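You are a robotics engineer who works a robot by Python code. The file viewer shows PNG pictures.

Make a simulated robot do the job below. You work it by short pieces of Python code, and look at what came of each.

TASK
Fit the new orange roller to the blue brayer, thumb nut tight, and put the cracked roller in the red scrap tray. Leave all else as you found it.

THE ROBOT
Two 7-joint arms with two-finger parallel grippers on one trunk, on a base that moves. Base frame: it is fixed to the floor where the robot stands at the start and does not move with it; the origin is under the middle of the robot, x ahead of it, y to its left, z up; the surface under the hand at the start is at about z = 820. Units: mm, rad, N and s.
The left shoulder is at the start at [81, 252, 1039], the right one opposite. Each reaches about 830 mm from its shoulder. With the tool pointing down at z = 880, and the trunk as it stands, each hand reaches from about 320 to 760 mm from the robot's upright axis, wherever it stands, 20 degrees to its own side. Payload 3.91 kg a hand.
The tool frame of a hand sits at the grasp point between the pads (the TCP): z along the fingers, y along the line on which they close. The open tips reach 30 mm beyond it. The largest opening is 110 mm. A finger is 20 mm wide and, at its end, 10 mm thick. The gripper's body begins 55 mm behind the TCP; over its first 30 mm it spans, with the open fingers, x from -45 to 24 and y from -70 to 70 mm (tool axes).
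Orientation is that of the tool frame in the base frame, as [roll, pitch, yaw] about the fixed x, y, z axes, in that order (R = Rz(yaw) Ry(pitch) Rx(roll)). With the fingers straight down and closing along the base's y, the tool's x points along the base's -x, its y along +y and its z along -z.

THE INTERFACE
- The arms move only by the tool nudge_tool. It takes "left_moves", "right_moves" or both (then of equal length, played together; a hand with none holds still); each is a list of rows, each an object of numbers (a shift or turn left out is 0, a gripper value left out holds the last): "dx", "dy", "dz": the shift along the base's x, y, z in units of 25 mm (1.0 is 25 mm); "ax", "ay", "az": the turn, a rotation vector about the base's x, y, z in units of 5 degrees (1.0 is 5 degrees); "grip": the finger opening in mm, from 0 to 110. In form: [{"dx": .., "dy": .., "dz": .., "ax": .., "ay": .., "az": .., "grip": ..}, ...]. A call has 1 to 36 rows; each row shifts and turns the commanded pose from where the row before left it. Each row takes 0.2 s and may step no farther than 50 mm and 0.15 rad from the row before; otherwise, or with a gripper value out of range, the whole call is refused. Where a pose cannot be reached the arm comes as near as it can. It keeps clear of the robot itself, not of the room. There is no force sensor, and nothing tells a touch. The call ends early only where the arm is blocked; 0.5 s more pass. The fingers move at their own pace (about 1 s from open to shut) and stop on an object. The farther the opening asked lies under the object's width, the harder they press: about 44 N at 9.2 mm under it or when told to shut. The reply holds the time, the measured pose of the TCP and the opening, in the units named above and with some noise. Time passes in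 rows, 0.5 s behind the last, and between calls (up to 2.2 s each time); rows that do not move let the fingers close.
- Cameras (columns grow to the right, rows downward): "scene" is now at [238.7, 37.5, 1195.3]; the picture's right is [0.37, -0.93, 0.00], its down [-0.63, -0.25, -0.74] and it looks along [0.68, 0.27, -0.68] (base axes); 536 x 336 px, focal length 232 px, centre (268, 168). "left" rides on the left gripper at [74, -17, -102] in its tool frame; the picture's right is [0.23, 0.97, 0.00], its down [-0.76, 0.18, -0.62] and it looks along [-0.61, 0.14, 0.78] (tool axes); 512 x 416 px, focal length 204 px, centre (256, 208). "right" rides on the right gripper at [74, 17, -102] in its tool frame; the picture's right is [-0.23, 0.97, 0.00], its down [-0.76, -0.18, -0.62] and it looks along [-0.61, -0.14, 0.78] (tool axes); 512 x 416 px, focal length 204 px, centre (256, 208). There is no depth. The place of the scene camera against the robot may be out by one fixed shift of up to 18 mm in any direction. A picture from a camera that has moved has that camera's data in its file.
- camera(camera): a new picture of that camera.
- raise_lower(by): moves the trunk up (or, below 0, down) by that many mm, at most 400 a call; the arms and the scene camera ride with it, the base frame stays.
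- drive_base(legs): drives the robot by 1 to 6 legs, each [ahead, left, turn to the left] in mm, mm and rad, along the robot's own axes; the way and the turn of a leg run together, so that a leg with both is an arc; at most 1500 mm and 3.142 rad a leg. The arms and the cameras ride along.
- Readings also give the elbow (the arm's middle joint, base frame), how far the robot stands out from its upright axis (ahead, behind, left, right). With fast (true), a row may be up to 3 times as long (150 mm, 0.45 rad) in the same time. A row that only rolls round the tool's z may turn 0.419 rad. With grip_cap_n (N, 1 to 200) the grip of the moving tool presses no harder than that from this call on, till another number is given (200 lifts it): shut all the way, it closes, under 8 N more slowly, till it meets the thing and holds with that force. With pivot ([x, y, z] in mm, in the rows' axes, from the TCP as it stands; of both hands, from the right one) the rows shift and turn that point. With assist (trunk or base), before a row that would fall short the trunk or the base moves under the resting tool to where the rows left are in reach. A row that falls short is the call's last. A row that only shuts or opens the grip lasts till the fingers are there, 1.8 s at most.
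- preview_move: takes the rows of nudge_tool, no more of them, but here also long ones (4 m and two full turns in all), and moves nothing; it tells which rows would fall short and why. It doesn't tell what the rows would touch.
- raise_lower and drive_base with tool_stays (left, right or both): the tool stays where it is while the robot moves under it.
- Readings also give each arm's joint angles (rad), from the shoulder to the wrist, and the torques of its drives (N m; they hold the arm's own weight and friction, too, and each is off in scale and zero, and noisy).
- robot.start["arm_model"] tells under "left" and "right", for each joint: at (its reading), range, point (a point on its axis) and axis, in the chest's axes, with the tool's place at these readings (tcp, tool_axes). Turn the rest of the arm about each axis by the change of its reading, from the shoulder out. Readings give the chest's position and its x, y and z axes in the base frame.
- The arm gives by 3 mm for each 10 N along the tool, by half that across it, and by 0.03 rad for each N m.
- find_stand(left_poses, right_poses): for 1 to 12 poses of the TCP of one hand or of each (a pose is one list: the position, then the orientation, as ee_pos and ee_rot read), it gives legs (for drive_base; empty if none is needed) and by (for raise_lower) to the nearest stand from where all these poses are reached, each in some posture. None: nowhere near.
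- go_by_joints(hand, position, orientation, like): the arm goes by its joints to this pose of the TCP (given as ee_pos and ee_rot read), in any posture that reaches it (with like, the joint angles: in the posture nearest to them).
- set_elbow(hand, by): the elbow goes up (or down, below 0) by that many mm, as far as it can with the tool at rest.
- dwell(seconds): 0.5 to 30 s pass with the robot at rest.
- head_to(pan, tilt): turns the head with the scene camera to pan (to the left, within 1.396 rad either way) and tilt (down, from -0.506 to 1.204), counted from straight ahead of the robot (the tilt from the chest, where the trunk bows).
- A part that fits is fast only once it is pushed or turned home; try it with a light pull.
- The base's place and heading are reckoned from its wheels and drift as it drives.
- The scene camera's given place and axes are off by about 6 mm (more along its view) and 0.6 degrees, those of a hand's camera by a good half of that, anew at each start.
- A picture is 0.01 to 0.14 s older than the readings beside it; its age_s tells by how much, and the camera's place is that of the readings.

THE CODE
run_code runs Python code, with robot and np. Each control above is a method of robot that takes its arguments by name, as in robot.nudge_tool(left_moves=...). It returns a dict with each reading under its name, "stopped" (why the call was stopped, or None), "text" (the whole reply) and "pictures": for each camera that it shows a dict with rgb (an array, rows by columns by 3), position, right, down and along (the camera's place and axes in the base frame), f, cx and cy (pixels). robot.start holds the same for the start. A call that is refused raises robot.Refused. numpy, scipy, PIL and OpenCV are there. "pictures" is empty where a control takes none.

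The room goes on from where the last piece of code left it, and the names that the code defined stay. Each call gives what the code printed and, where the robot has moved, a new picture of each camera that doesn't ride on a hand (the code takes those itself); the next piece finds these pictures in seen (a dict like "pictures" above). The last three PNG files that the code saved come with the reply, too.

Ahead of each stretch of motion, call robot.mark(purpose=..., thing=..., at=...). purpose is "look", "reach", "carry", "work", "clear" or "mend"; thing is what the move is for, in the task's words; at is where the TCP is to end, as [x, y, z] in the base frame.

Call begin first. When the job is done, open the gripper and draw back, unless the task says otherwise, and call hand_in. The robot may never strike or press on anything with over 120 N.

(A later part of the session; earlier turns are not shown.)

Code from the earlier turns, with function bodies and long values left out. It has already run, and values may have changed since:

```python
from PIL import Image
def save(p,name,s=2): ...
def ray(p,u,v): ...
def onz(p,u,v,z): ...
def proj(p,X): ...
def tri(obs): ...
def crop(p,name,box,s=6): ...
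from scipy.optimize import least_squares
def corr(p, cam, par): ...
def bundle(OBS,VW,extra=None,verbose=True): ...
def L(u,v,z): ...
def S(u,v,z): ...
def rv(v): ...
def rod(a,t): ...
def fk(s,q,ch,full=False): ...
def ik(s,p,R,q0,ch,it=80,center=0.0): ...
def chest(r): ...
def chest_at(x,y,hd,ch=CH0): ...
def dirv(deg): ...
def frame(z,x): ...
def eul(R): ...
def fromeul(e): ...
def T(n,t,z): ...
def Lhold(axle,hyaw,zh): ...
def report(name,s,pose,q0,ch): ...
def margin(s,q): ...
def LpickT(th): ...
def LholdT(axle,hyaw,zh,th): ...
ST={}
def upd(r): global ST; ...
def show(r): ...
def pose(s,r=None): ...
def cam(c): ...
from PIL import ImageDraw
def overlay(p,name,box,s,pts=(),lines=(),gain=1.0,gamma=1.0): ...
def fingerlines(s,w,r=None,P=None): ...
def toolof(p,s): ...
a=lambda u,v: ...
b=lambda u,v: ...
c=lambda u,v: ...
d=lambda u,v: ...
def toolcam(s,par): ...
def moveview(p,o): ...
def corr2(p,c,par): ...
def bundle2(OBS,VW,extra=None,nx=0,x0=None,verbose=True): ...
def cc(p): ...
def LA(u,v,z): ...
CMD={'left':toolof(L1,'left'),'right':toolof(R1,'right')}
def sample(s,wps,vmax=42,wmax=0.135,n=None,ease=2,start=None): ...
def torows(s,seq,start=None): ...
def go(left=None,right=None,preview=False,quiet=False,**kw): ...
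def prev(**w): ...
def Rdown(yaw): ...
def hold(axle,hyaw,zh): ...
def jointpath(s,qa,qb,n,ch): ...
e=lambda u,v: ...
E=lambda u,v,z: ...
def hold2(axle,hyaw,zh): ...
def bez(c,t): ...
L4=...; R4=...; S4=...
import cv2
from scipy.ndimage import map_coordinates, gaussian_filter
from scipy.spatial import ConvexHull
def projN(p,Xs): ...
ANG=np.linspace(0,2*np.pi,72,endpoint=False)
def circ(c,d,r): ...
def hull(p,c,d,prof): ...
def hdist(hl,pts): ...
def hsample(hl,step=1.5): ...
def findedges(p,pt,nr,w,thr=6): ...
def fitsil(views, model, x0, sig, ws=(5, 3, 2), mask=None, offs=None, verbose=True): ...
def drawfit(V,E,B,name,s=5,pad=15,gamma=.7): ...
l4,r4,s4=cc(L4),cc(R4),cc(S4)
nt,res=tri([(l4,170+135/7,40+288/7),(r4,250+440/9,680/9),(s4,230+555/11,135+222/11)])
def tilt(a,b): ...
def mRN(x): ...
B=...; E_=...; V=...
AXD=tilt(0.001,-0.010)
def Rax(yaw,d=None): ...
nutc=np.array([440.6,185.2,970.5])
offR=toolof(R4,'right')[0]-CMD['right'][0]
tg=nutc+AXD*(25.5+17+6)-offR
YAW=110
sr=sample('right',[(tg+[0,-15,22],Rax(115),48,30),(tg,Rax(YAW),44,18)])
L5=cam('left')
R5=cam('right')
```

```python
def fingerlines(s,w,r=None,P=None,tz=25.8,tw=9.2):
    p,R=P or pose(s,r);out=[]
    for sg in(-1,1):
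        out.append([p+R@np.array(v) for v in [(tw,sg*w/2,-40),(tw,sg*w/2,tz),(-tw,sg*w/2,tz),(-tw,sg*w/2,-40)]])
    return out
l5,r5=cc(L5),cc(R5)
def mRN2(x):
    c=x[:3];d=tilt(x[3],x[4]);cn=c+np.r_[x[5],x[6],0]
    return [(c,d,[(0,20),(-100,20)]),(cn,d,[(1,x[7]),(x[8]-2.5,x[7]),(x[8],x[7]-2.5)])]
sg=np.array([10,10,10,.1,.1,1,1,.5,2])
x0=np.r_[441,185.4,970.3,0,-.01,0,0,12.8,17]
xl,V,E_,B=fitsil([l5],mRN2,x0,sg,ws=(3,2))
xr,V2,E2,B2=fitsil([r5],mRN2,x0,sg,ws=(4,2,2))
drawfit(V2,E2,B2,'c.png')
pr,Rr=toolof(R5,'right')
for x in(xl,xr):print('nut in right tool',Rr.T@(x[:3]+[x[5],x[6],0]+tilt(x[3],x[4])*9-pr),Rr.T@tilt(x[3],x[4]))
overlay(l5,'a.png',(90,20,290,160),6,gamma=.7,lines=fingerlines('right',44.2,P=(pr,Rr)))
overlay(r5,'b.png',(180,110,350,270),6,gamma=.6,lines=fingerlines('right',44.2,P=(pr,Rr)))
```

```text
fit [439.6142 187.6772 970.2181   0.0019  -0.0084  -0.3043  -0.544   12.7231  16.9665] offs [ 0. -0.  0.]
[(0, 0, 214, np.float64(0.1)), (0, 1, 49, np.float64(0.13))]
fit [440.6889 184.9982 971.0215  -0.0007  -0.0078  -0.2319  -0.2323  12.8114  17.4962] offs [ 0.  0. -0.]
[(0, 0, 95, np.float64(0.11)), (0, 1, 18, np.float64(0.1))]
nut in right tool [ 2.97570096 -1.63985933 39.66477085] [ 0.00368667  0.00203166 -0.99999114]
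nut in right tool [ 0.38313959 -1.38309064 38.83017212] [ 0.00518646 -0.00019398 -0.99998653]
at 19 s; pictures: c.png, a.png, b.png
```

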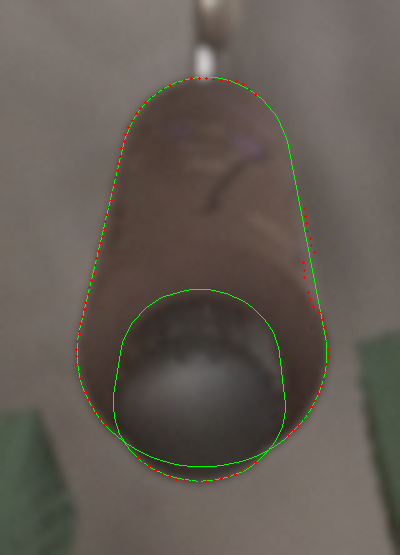

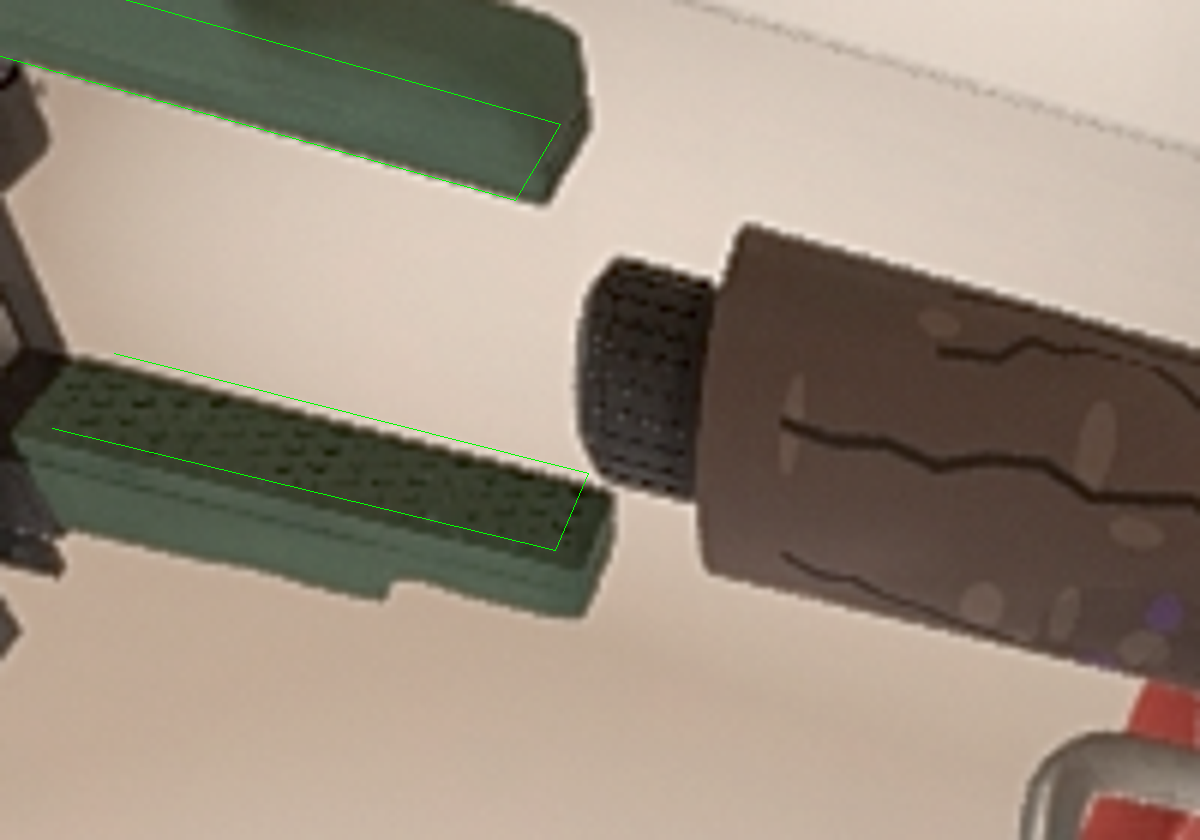

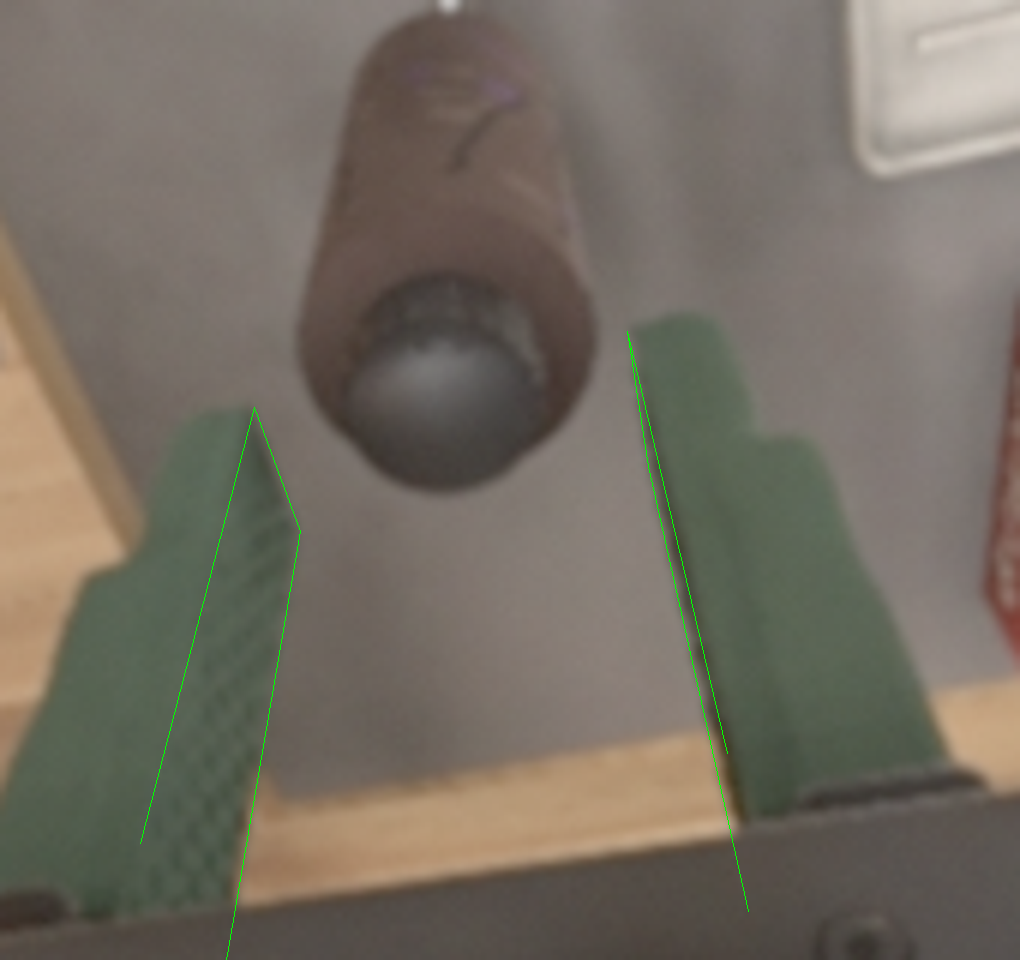

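```python
p,R=CMD['right'];g=p+np.array([-1.55,0.8,0])-AXD*16.3
robot.mark(purpose='reach',thing='thumb nut',at=g.tolist())
sr=sample('right',[(g,R,38,10)],ease=1)+[(g,R,0.)]
go(right=sr)
def look(tag=None,box=(90,20,290,160),s=6):
    Lp=cam('left');Rp=cam('right')
    overlay(Lp,'a.png',box,s,gamma=.7);overlay(Rp,'b.png',(180,110,350,270),5,gamma=.6)
    print('true L',toolof(Lp,'left')[0].round(1),eul(toolof(Lp,'left')[1]).round(3),'R',toolof(Rp,'right')[0].round(1),eul(toolof(Rp,'right')[1]).round(3))
    return Lp,Rp
def mR(x): return [(x[:3],tilt(x[3],x[4]),[(0,20),(-100,20)])]
def fitroller(Lp,x0,ws=(5,3,2)):
    l=cc(Lp)
    def mask(i,j,pt):
        top=proj(l,x0[:3]);return np.linalg.norm(pt-top,axis=1)>27
    return fitsil([l],mR,x0[:5],np.array([10,10,10,.1,.1]),ws=ws,mask=mask)[0]
L6,R6=look();xr6=fitroller(L6,xl)
```

```text
t 20.1 stopped None
left [420.4, 276.5, 921.9] [-1.57, 0.001, -2.406] grip 23.4 q [-0.23, 2.262, 0.136, 2.265, -1.613, -0.895, -1.627] tq [12.45, 5.42, 6.16, -1.03, -0.15, -1.45, 0.07] elb [149.0, 546.2, 1162.6]
right [440.8, 186.9, 1002.3] [3.14, -0.013, 1.92] grip 23.6 q [2.51, -0.052, -1.534, 1.333, 1.913, -1.653, 2.833] tq [18.26, 2.29, 6.2, -4.18, 0.25, -0.23, -0.08] elb [424.5, -123.9, 1152.4]
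base [2.3, 2.3, 0.199] chest [63.2, 13.0, 1048.0] [0.8155, 0.1658, -0.5545] out [527.0, 316.0, 587.0, 310.0]
["right joints allow a turn about the tool's z of: [0.175, -5.76]"]
right err [2.9 0.1 1.4] [0.16 0.11 0.01] grip 23.6
true L [421.3 276.  921.1] [-1.571 -0.    -2.404] R [ 440.2  185.5 1003.2] [ 3.14  -0.015  1.918]
fit [440.5582 188.0955 970.2545   0.0047  -0.0085] offs [-0. -0. -0.]
[(0, 0, 207, np.float64(0.11))]
at 20 s; pictures: scene, a.png, b.png
```

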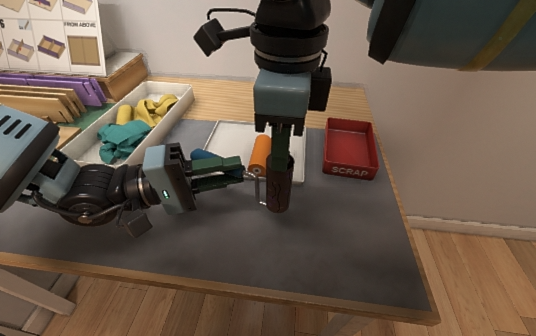

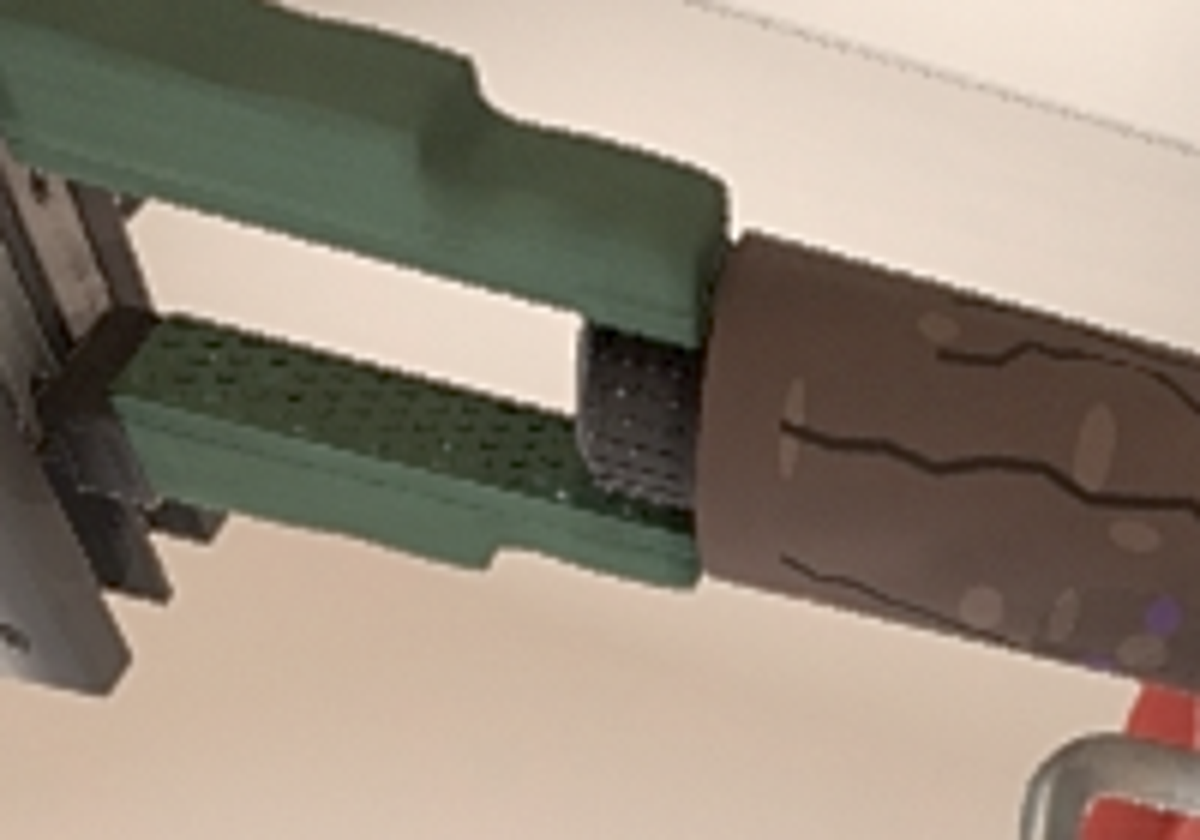

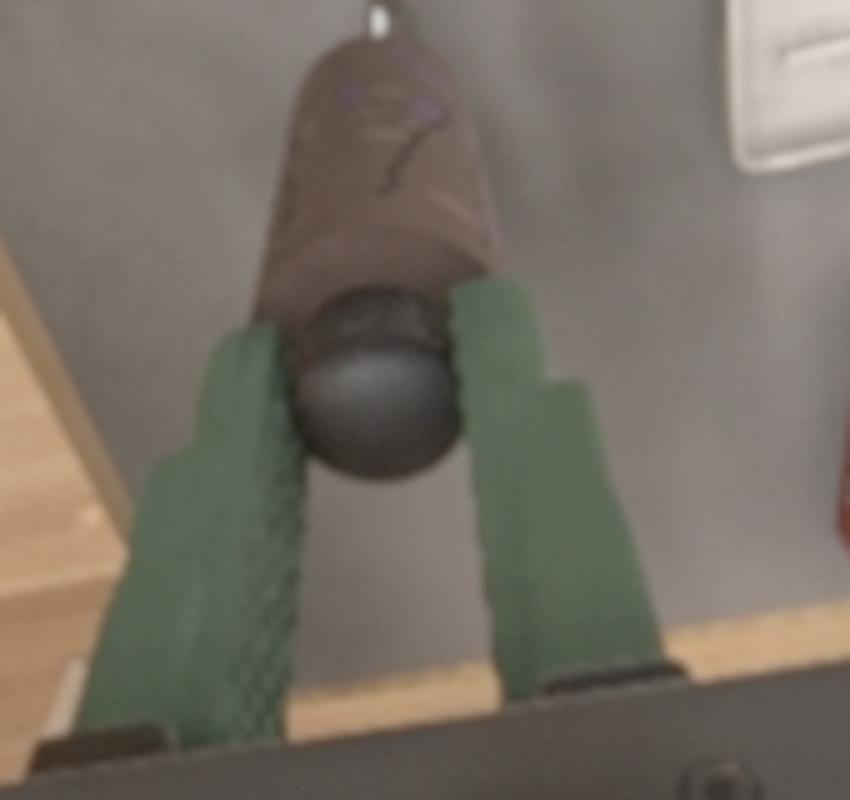

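```python
def spin(deg,rise,step=20,ease=2,shift=None,start=None,grip=None):
    p,R=start or CMD['right'];ax=-R[:,2]
    N=max(1,int(np.ceil(abs(deg)/step+ease*0.8)))
    while True:
        w=np.array([min(1,(i+1)/(ease+0.5),(N-i)/(ease+0.5)) if ease else 1 for i in range(N)]);t=np.cumsum(w)/w.sum()
        if w.max()/w.sum()*abs(deg)<=23.5:break
        N+=1
    sh=ax*rise+(np.array(shift) if shift is not None else 0)
    return [(p+sh*k,rv(ax*np.radians(deg)*k)@R,grip) for k in t]
NUT_CMD=(CMD['right'][0].copy(),CMD['right'][1].copy());NUT_TRUE=toolof(R6,'right')
robot.mark(purpose='work',thing='thumb nut',at=CMD['right'][0].tolist())
go(right=spin(60,0.3,step=12))
TURN=60
L7,R7=look();xr7=fitroller(L7,xr6)
```

```text
t 21.9 stopped None
left [420.5, 276.1, 922.0] [-1.57, 0.003, -2.406] grip 23.4 q [-0.248, 2.264, 0.141, 2.26, -1.611, -0.901, -1.635] tq [12.23, 6.3, 5.64, -1.55, -0.29, -1.57, 0.18] elb [155.0, 547.7, 1162.1]
right [440.6, 184.9, 1001.6] [3.128, -0.006, 2.963] grip 23.6 q [2.426, -0.056, -1.44, 1.337, 1.815, -1.728, 1.812] tq [18.69, 1.61, 5.86, -3.6, 0.18, -0.41, -0.03] elb [428.2, -119.9, 1130.9]
base [2.3, 2.3, 0.199] chest [62.4, 12.0, 1052.0] [0.8171, 0.1662, -0.552] out [516.0, 315.0, 586.0, 310.0]
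["right joints allow a turn about the tool's z of: [1.222, -4.712]"]
right err [ 2.7 -1.9  0.4] [ 0.25  0.15 -0.24] grip 23.6
true L [421.4 275.6 921.2] [-1.571  0.001 -2.404] R [ 441.   185.3 1002.8] [ 3.129 -0.007  2.963]
fit [440.6266 187.7608 970.5202   0.0052  -0.0112] offs [-0.  0. -0.]
[(0, 0, 205, np.float64(0.1))]
at 22 s; pictures: scene, a.png, b.png
```

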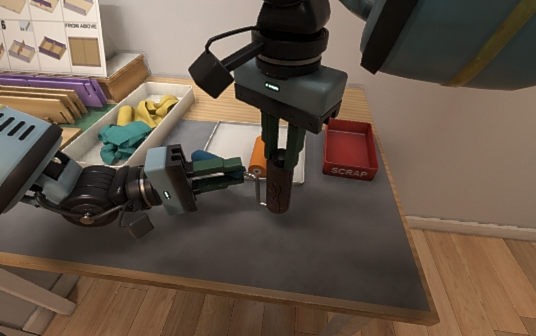

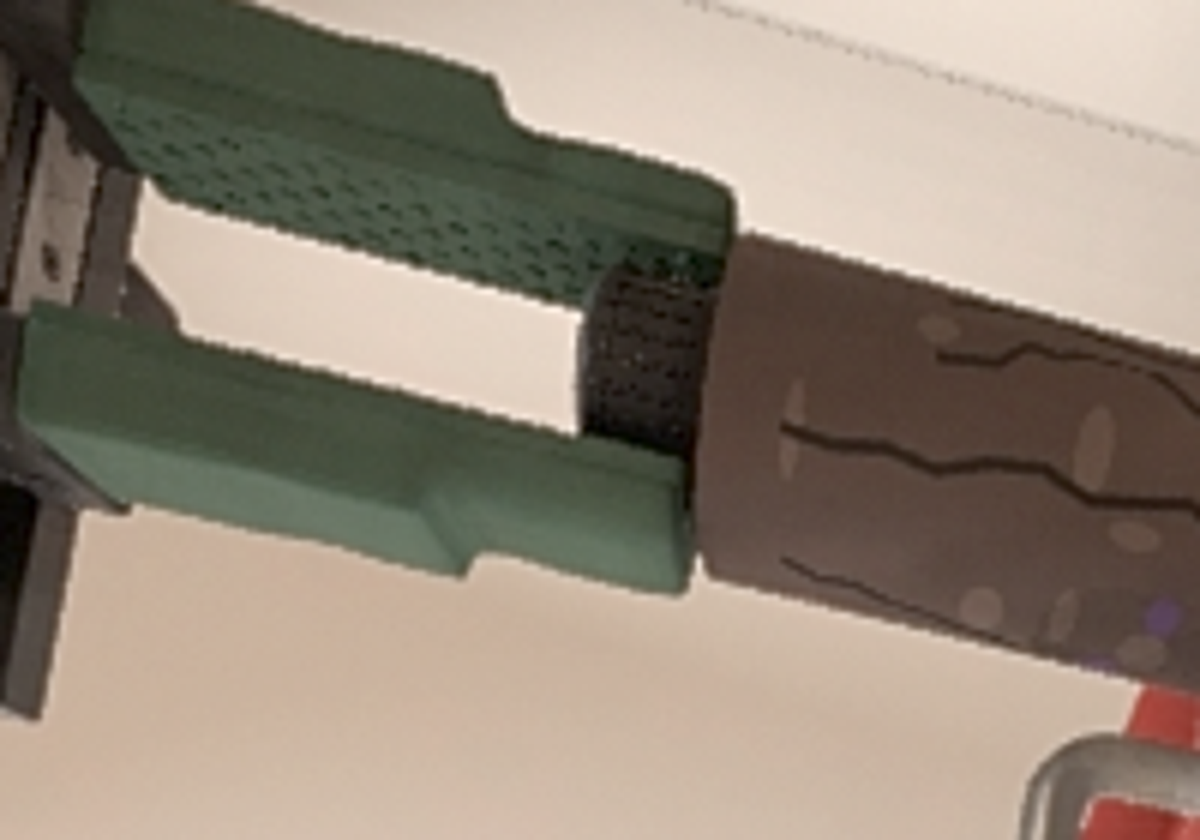

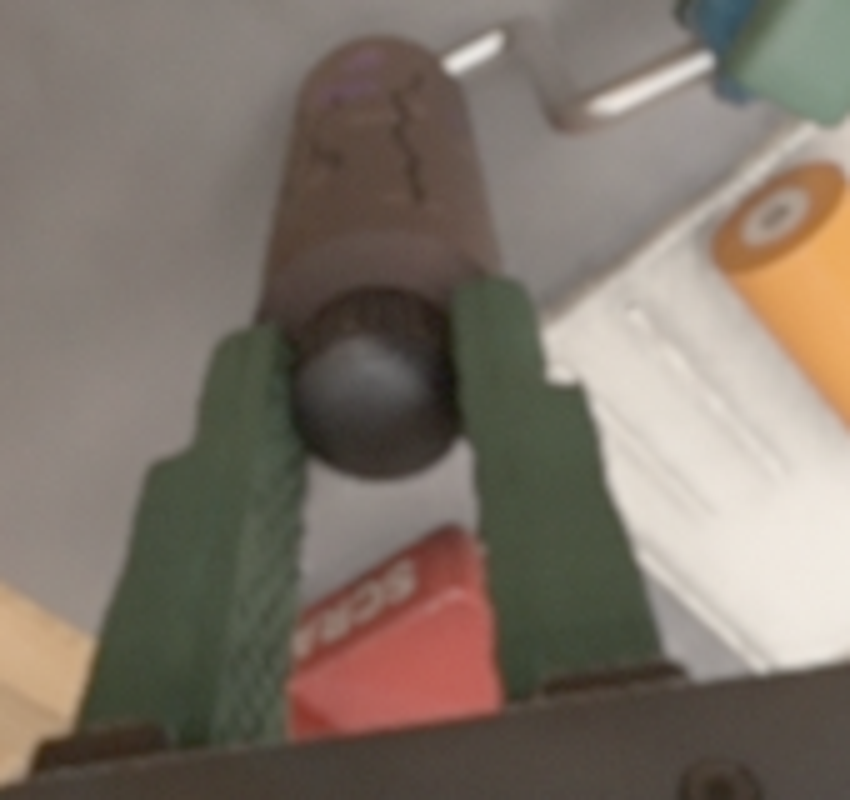

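```python
go(right=spin(260,1.3,step=21))
TURN+=260
L8,R8=look();xr8=fitroller(L8,xr7)
```

```text
t 25.1 stopped None
left [420.3, 276.4, 921.8] [-1.569, -0.003, -2.407] grip 23.4 q [-0.243, 2.262, 0.14, 2.26, -1.618, -0.902, -1.625] tq [12.71, 5.98, 5.48, -1.65, 0.04, -1.42, 0.23] elb [153.1, 547.7, 1162.0]
right [440.7, 185.1, 1002.8] [-3.141, -0.008, 1.219] grip 23.6 q [2.386, -0.07, -1.379, 1.332, 1.756, -1.784, -2.717] tq [18.02, 2.04, 6.52, -2.42, 0.32, -0.3, -0.03] elb [429.7, -116.0, 1118.4]
base [2.2, 2.3, 0.199] chest [61.6, 14.0, 1049.8] [0.8165, 0.1661, -0.5529] out [546.0, 315.0, 587.0, 311.0]
["right joints allow a turn about the tool's z of: [5.934, -0.175]"]
right err [ 2.8 -1.7  0.3] [-0.13 -0.18 -0.16] grip 23.6
true L [420.5 275.3 921.2] [-1.567 -0.003 -2.405] R [ 440.   185.4 1003.6] [-3.14  -0.007  1.221]
fit [439.3988 187.6348 970.6276  -0.0007  -0.0013] offs [ 0.  0. -0.]
[(0, 0, 202, np.float64(0.1))]
at 25 s; pictures: scene, a.png, b.png
```

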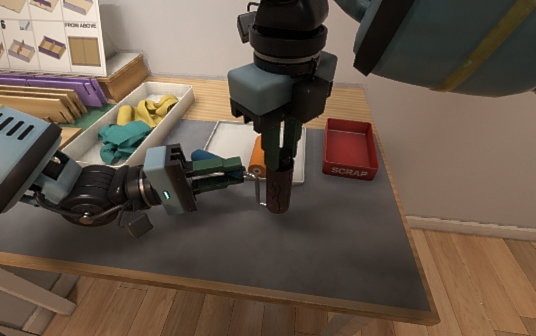

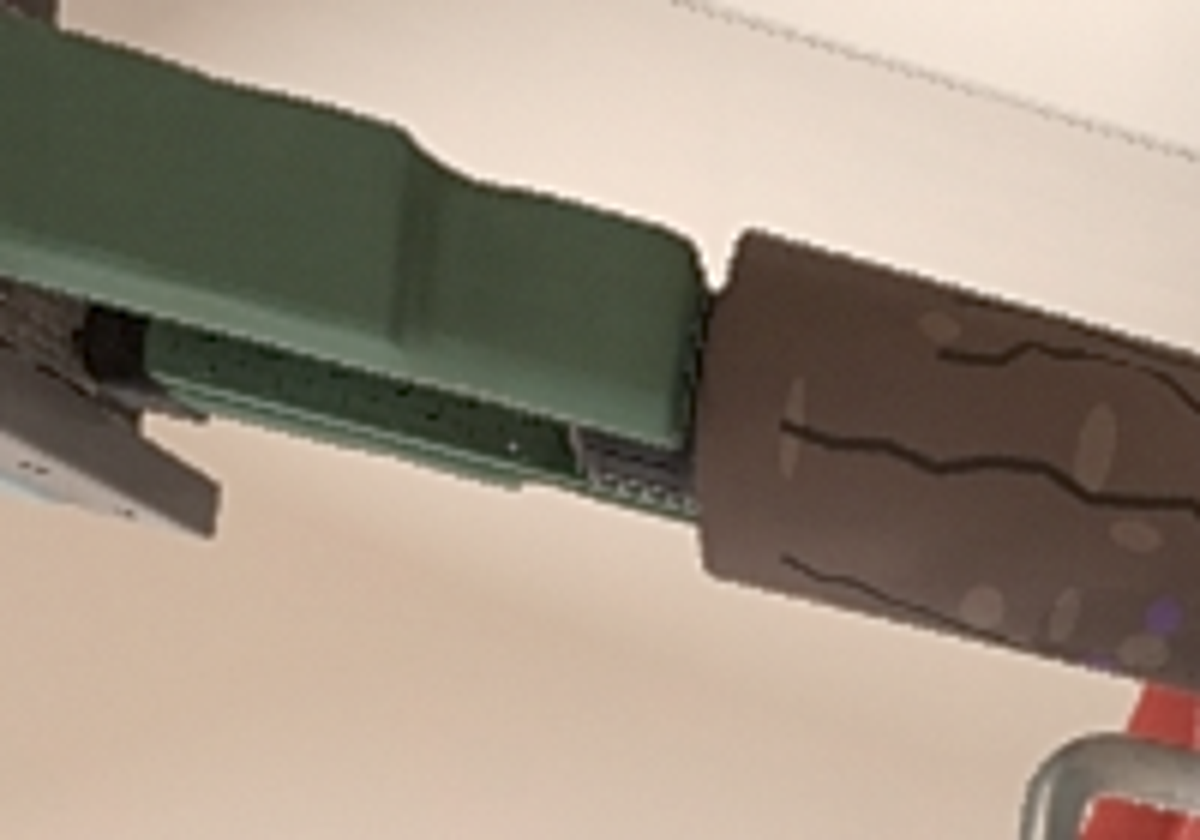

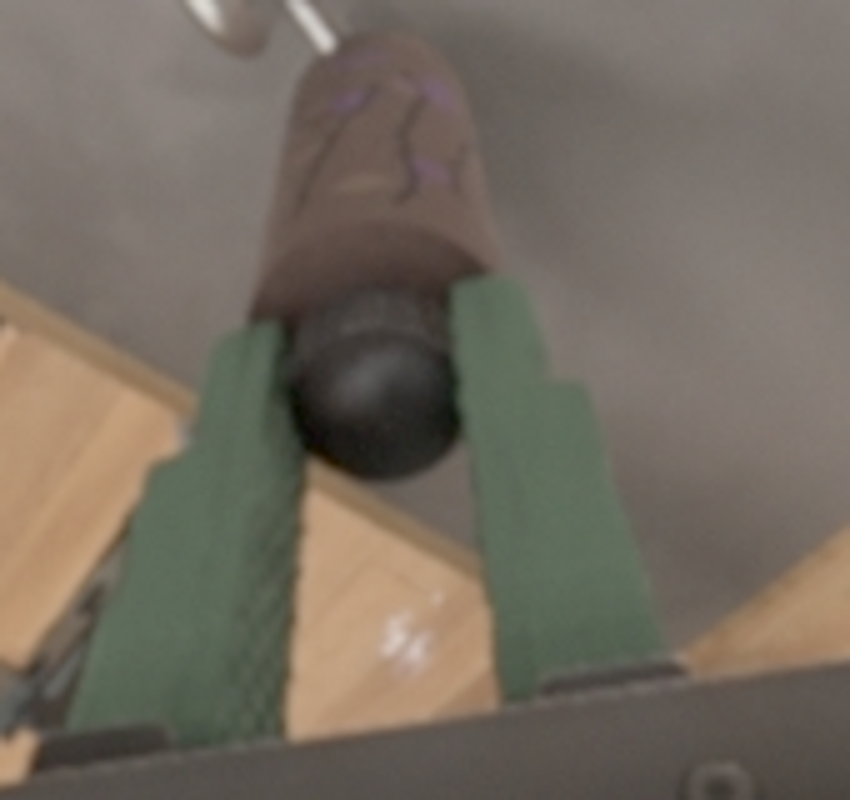

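```python
def regrip(deg,dz=0,shift=None,op=38.):
    p,R=CMD['right'];seq=[(p,R,op)]+spin(deg,dz,step=23,ease=1,shift=shift,grip=op)
    return seq+[(seq[-1][0],seq[-1][1],0.)]
go(right=regrip(-320,-0.3))
L9,R9=look();xr9=fitroller(L9,xr8)
def nutfit(Lp,xr):
    l=cc(Lp);c=xr[:3];d=tilt(xr[3],xr[4])
    A=proj(l,c+d*10);Bp=proj(l,c+d*30);n_=(Bp-A)/np.linalg.norm(Bp-A);t_=np.array([-n_[1],n_[0]])
    return A,n_,t_
def topedge(Lp,ks=(-2,0,2,4)):
    # pixel of the nut's top edge and of the roller's top rim along the axle
    out=[]
    for k in ks:
        a=np.array([[186.5,87.+k]]);e=findedges(Lp,a,np.array([[-1.,0]]),7);out.append(e[0,0].round(2) if len(e) else None)
    return out
for P_ in(L5,L6,L9):print(topedge(P_,(-8,-7,-6,-5,-4)))
```

```text
t 29.5 stopped None
left [420.4, 276.5, 921.8] [-1.568, -0.005, -2.407] grip 23.4 q [-0.248, 2.262, 0.141, 2.258, -1.618, -0.904, -1.625] tq [12.4, 5.27, 6.05, -1.3, -0.14, -1.54, 0.11] elb [152.5, 548.4, 1163.6]
right [441.1, 184.8, 1002.8] [3.14, -0.013, 1.918] grip 24.0 q [2.754, -0.084, -1.861, 1.335, 2.239, -1.414, 2.704] tq [16.72, 4.01, 4.98, -6.27, 0.33, -0.3, -0.09] elb [387.5, -118.6, 1219.5]
base [2.2, 2.3, 0.199] chest [62.6, 13.7, 1051.5] [0.817, 0.1662, -0.5522] out [527.0, 315.0, 587.0, 311.0]
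["right joints allow a turn about the tool's z of: [0.349, -5.76]"]
right err [ 3.2 -2.   0.6] [ 0.16  0.11 -0.11] grip 24.0
true L [420.6 275.5 921.2] [-1.567 -0.004 -2.405] R [ 440.8  185.3 1003.1] [ 3.138 -0.012  1.918]
fit [439.752  187.8447 970.8212   0.0036  -0.0034] offs [-0. -0. -0.]
[(0, 0, 206, np.float64(0.09))]
[np.float64(186.04), np.float64(186.07), np.float64(186.07), np.float64(186.04), np.float64(186.03)]
[np.float64(186.1), np.float64(186.06), np.float64(186.04), np.float64(186.04), np.float64(186.06)]
[np.float64(185.06), np.float64(185.03), np.float64(185.03), np.float64(185.05), np.float64(185.07)]
at 30 s; pictures: scene, a.png, b.png
```

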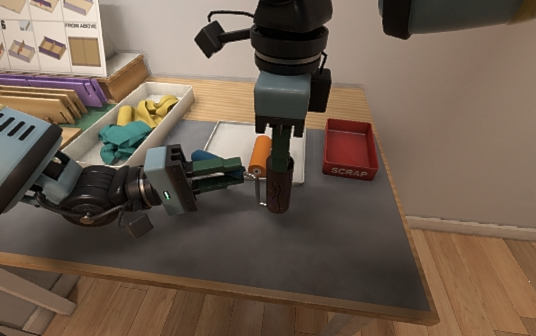

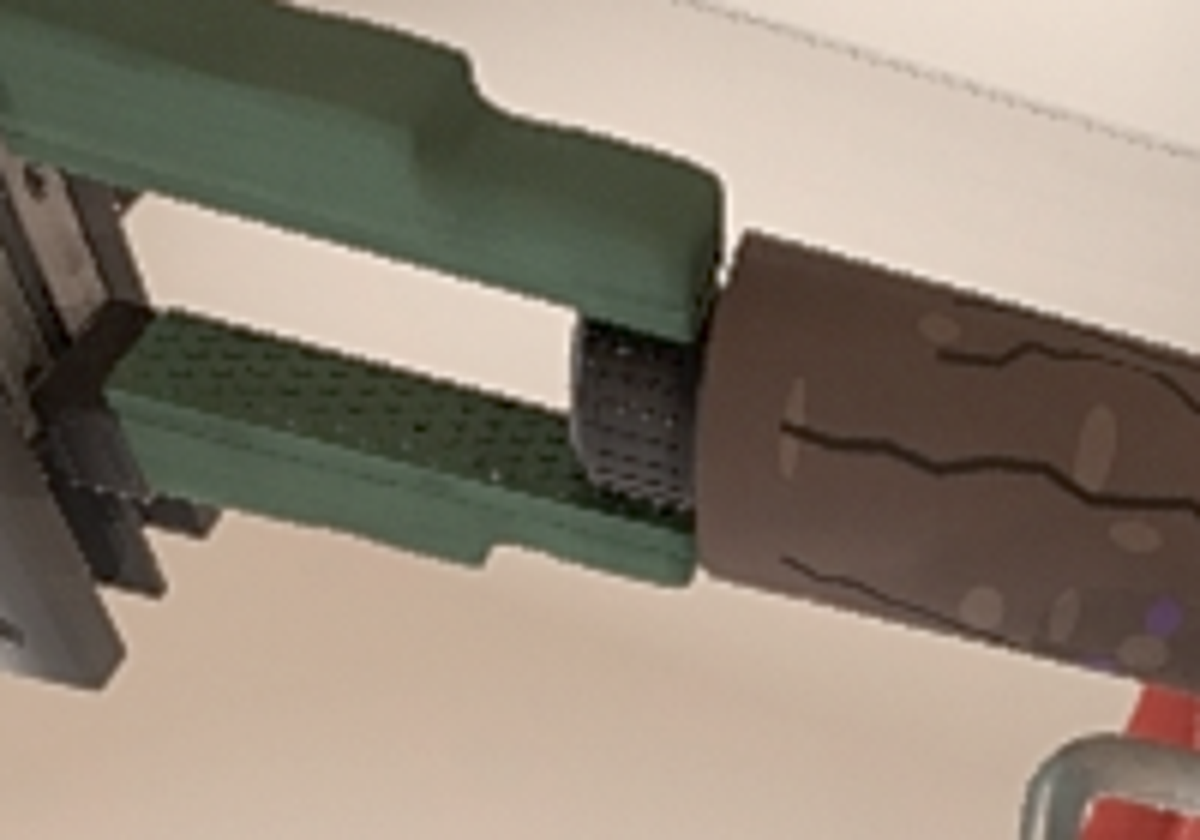

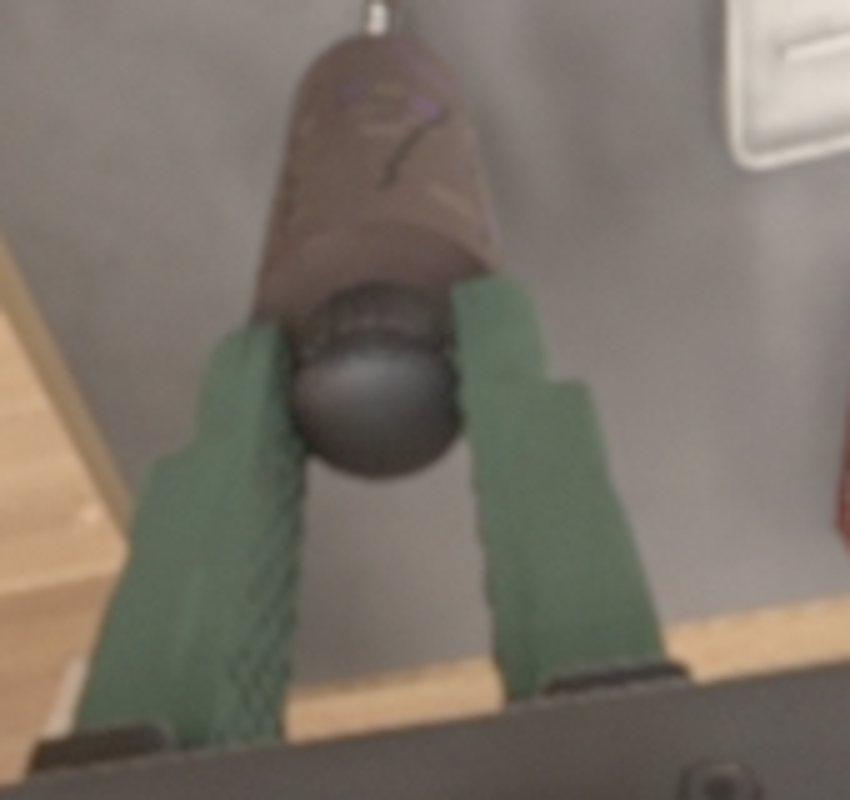

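```python
def tipgap(Lp):
    # distance in pixels between the finger's tip and roller's rim, at the stroke's end pose
    out=[]
    for v in (59,61,63):
        row=Lp['rgb'][v,195:220].astype(float).sum(1);b=row.min();out.append(round(float(np.clip(row-200,0,None).sum()/450),2))
    return out
go(right=spin(320,3.0,step=22),quiet=True);TURN+=320
L10,R10=look();xr10=fitroller(L10,xr9)
print(tipgap(L8),tipgap(L10))
```

```text
right err [-0.1 -1.5 -0.1] [-0.13 -0.18 -0.04] grip 23.9
true L [420.4 276.  921.5] [-1.562 -0.005 -2.409] R [ 439.4  183.8 1006.1] [ 3.14  -0.005  1.223]
fit [439.0952 188.4374 971.3879  -0.0016   0.0031] offs [ 0. -0. -0.]
[(0, 0, 208, np.float64(0.09))]
[9.26, 6.19, 4.84] [9.0, 6.49, 5.6]
at 34 s; pictures: scene, a.png, b.png
```

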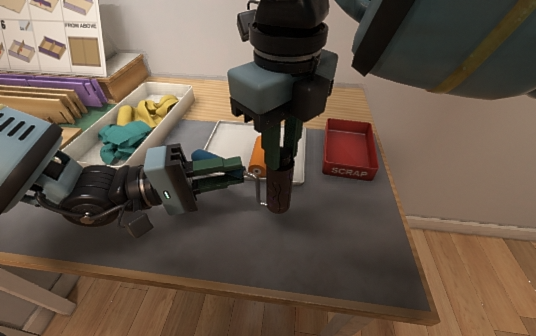

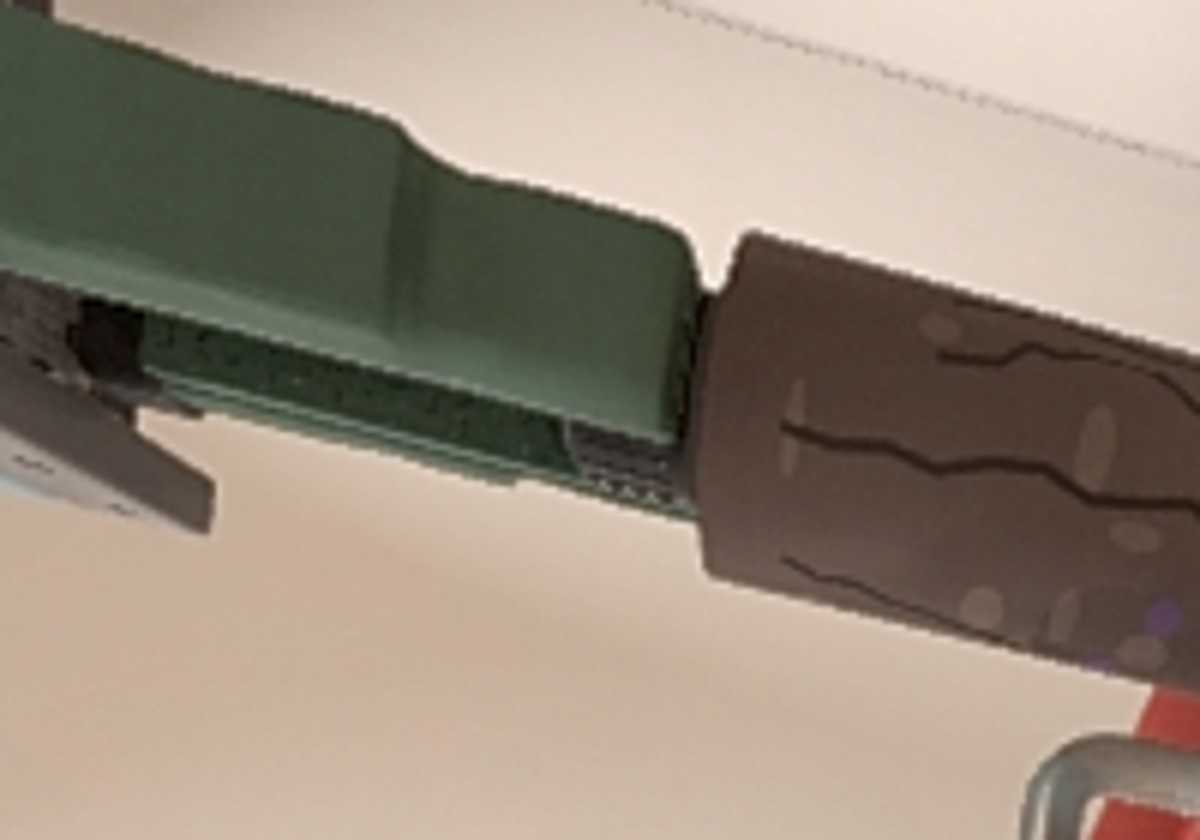

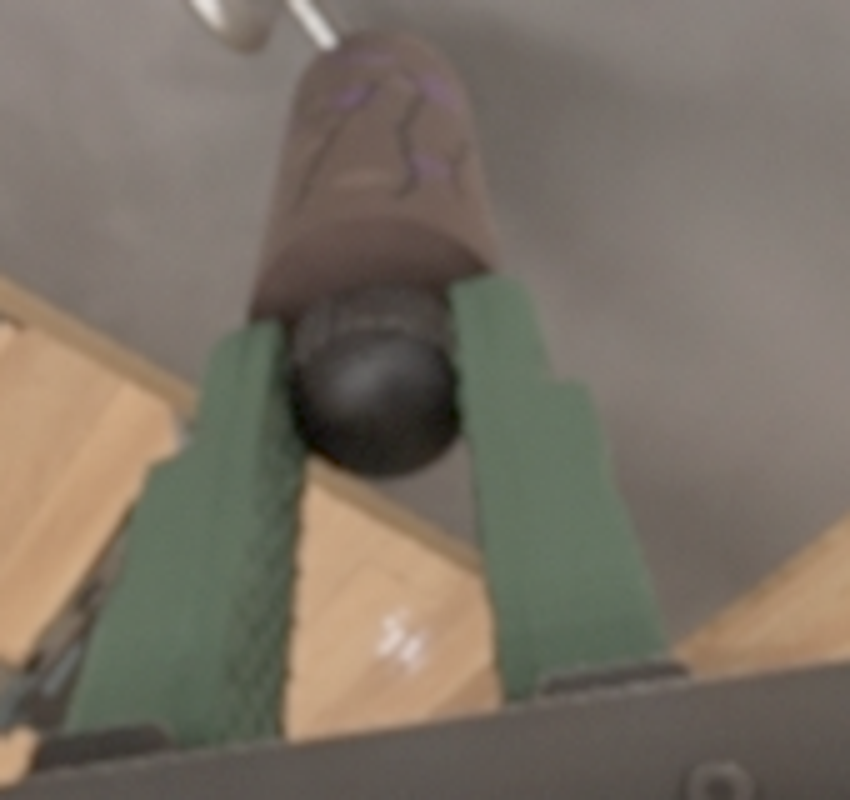

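```python
def shiftpx(A,Bp,box):
    a=cv2.resize(A['rgb'][box[1]:box[3],box[0]:box[2]],None,fx=8,fy=8,interpolation=cv2.INTER_CUBIC)
    m=10;b=cv2.resize(Bp['rgb'][box[1]-m:box[3]+m,box[0]-m:box[2]+m],None,fx=8,fy=8,interpolation=cv2.INTER_CUBIC)
    r=cv2.matchTemplate(b,a,cv2.TM_CCOEFF_NORMED);_,mx,_,loc=cv2.minMaxLoc(r);return (np.array(loc)/8-m).round(2),round(mx,3)
FB=(148,36,203,64);RB=(218,60,280,130)
print(shiftpx(L8,L10,FB),shiftpx(L8,L10,RB))
go(right=regrip(-320,-2.1),quiet=True)
Lx=cam('left');print('top',topedge(Lx,(-8,-7,-6)))
go(right=spin(320,3.0,step=22),quiet=True);TURN+=320
L11,R11=look();xr11=fitroller(L11,xr10)
print(shiftpx(L8,L11,FB),shiftpx(L8,L11,RB))
```

```text
(array([-1., -1.]), 0.999) (array([-0.88,  0.  ]), 0.999)
right err [ 1.3 -1.   2.4] [ 0.22 -0.05 -0.17] grip 23.9
top [np.float64(184.03), np.float64(183.96), np.float64(183.82)]
right err [ 1.7 -1.1  2.1] [-0.2  -0.04  0.19] grip 23.9
true L [420.4 276.1 922.1] [-1.566 -0.007 -2.406] R [ 440.2  184.8 1008.3] [ 3.141 -0.005  1.225]
fit [439.2976 188.5211 971.652    0.0005   0.0014] offs [-0. -0. -0.]
[(0, 0, 204, np.float64(0.11))]
(array([-5.62, -1.75]), 0.997) (array([0.5, 0. ]), 0.998)
at 42 s; pictures: scene, a.png, b.png
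```

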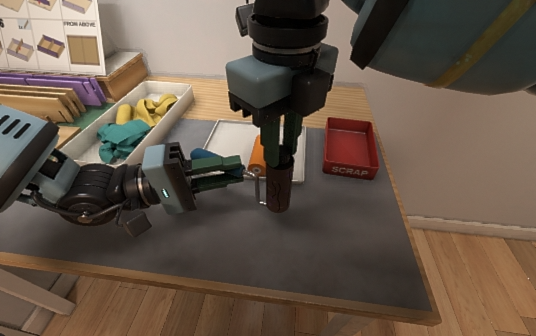

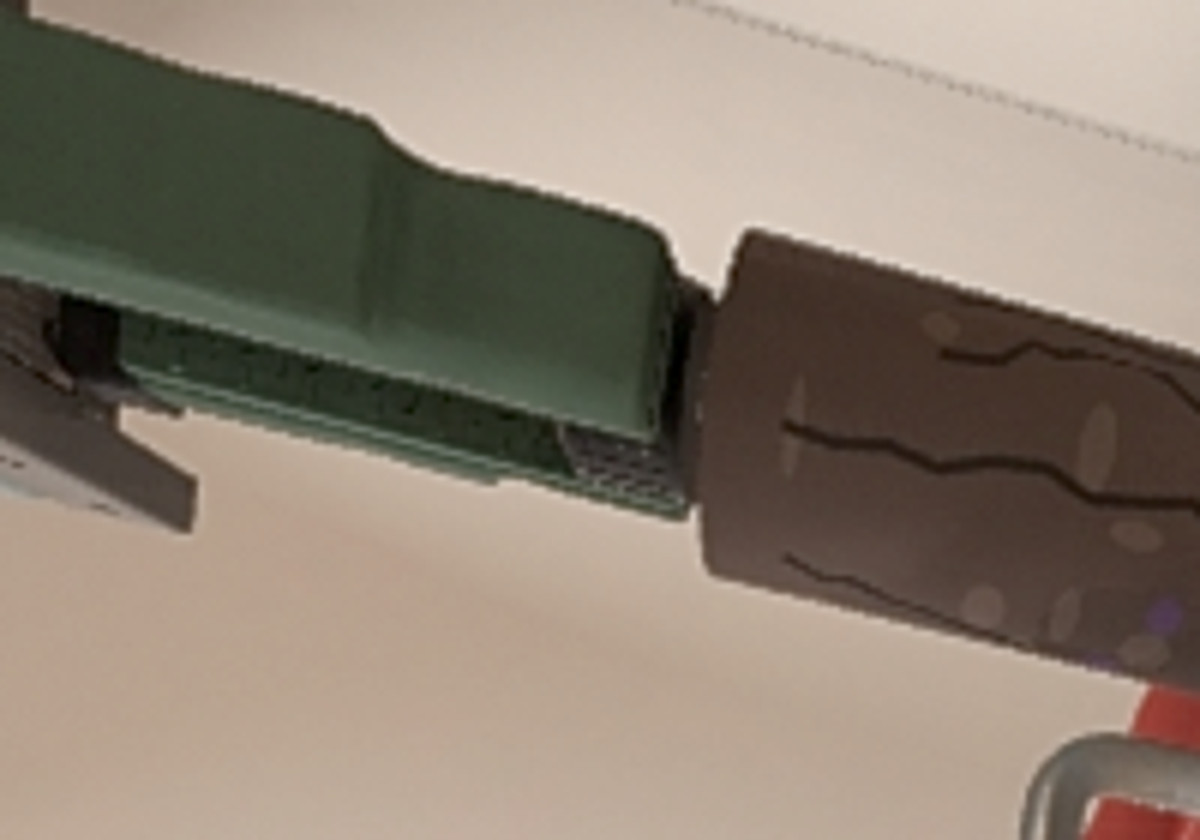

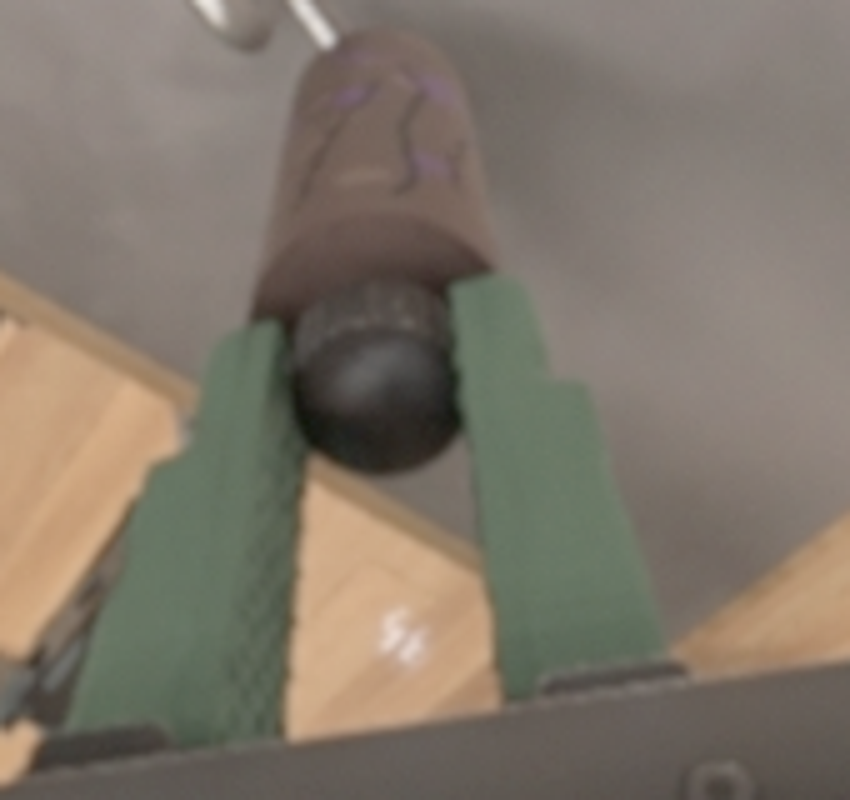

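```python
FB2=(150,32,200,70)
print('L6->L9',shiftpx(L6,L9,FB2),'L6->Lx',shiftpx(L6,Lx,FB2))
ims=[overlay(P_,None,(170,50,220,115),9,gamma=.55) for P_ in(L8,L10,L11)]
W=Image.new('RGB',(450*3,585))
for i,im in enumerate(ims):W.paste(im,(450*i,0))
W.save('a.png')
NB=(240,170,272,210)
print([shiftpx(R8,P_,NB) for P_ in(R10,R11)])
for P_ in(L5,L6,L8,L9,L10,Lx,L11):print(toolof(P_,'left')[0].round(1),eul(toolof(P_,'left')[1]).round(4))
```

```text
L6->L9 (array([-1., -1.]), 0.998) L6->Lx (array([-4.62, -2.25]), 0.995)
[(array([ 0.  , -0.38]), 0.989), (array([ 0.12, -1.12]), 0.988)]
[421.2 275.8 921.2] [-1.5713  0.0009 -2.4056]
[421.3 276.  921.1] [-1.5715 -0.0003 -2.4045]
[420.5 275.3 921.2] [-1.5668 -0.0026 -2.4053]
[420.6 275.5 921.2] [-1.5666 -0.004  -2.4048]
[420.4 276.  921.5] [-1.562  -0.0049 -2.4091]
[420.3 276.3 921.8] [-1.5691 -0.0029 -2.4059]
[420.4 276.1 922.1] [-1.5656 -0.0065 -2.4055]
at 42 s; pictures: a.png
```

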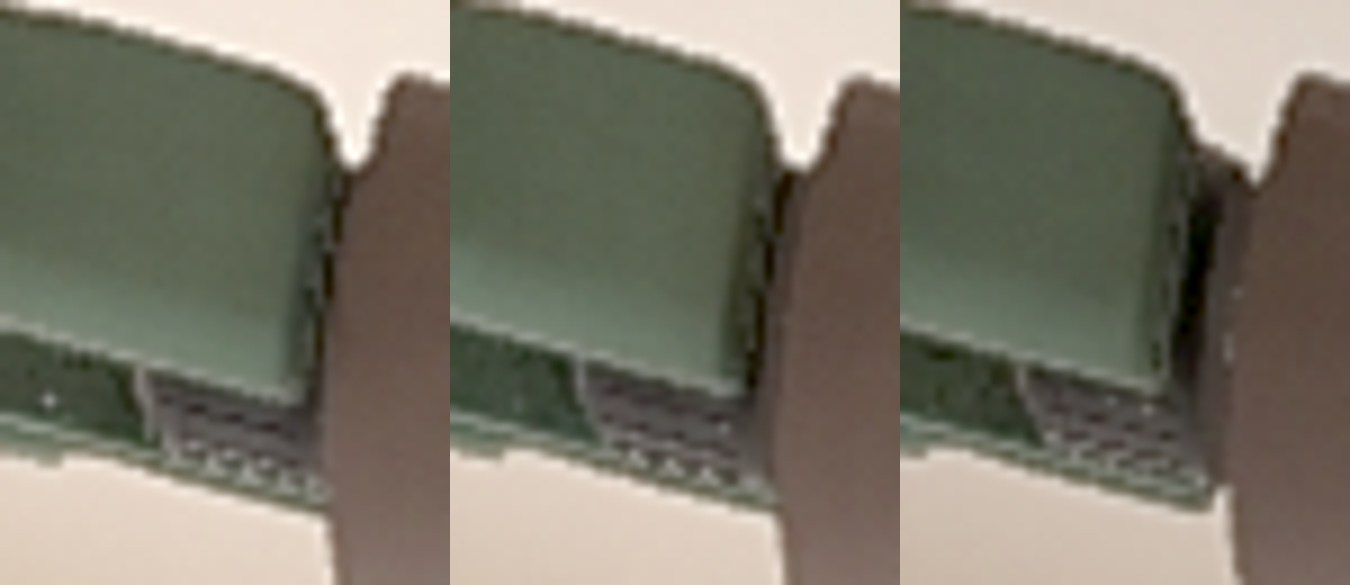

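```python
def cycle(dz,rise=3.0):
    global TURN
    go(right=regrip(-320,dz),quiet=True)
    Lx=cam('left');print('top',topedge(Lx,(-8,-7,-6)),'finger',shiftpx(L6,Lx,FB2))
    go(right=spin(320,rise,step=22),quiet=True);TURN+=320
    Lp,Rp=look();print('finger',shiftpx(L8,Lp,FB),'roller',shiftpx(L8,Lp,RB),'turn',TURN)
    return Lx,Lp,Rp
Lx2,L12,R12=cycle(-3.2,3.4)
```

```text
right err [ 2.3 -1.4  1.3] [ 0.27  0.15 -0.28] grip 23.5
top [np.float64(182.69), np.float64(182.35), np.float64(182.33)] finger (array([-3.75, -2.12]), 0.997)
right err [ 0.9 -1.4  1.6] [-0.02 -0.04  0.42] grip 23.5
true L [420.5 275.7 921.6] [-1.564 -0.005 -2.408] R [ 440.1  184.3 1007.5] [-3.139 -0.008  1.228]
finger (array([-4., -2.]), 0.999) roller (array([0., 0.]), 0.999) turn 1280
at 50 s; pictures: scene, a.png, b.png
```

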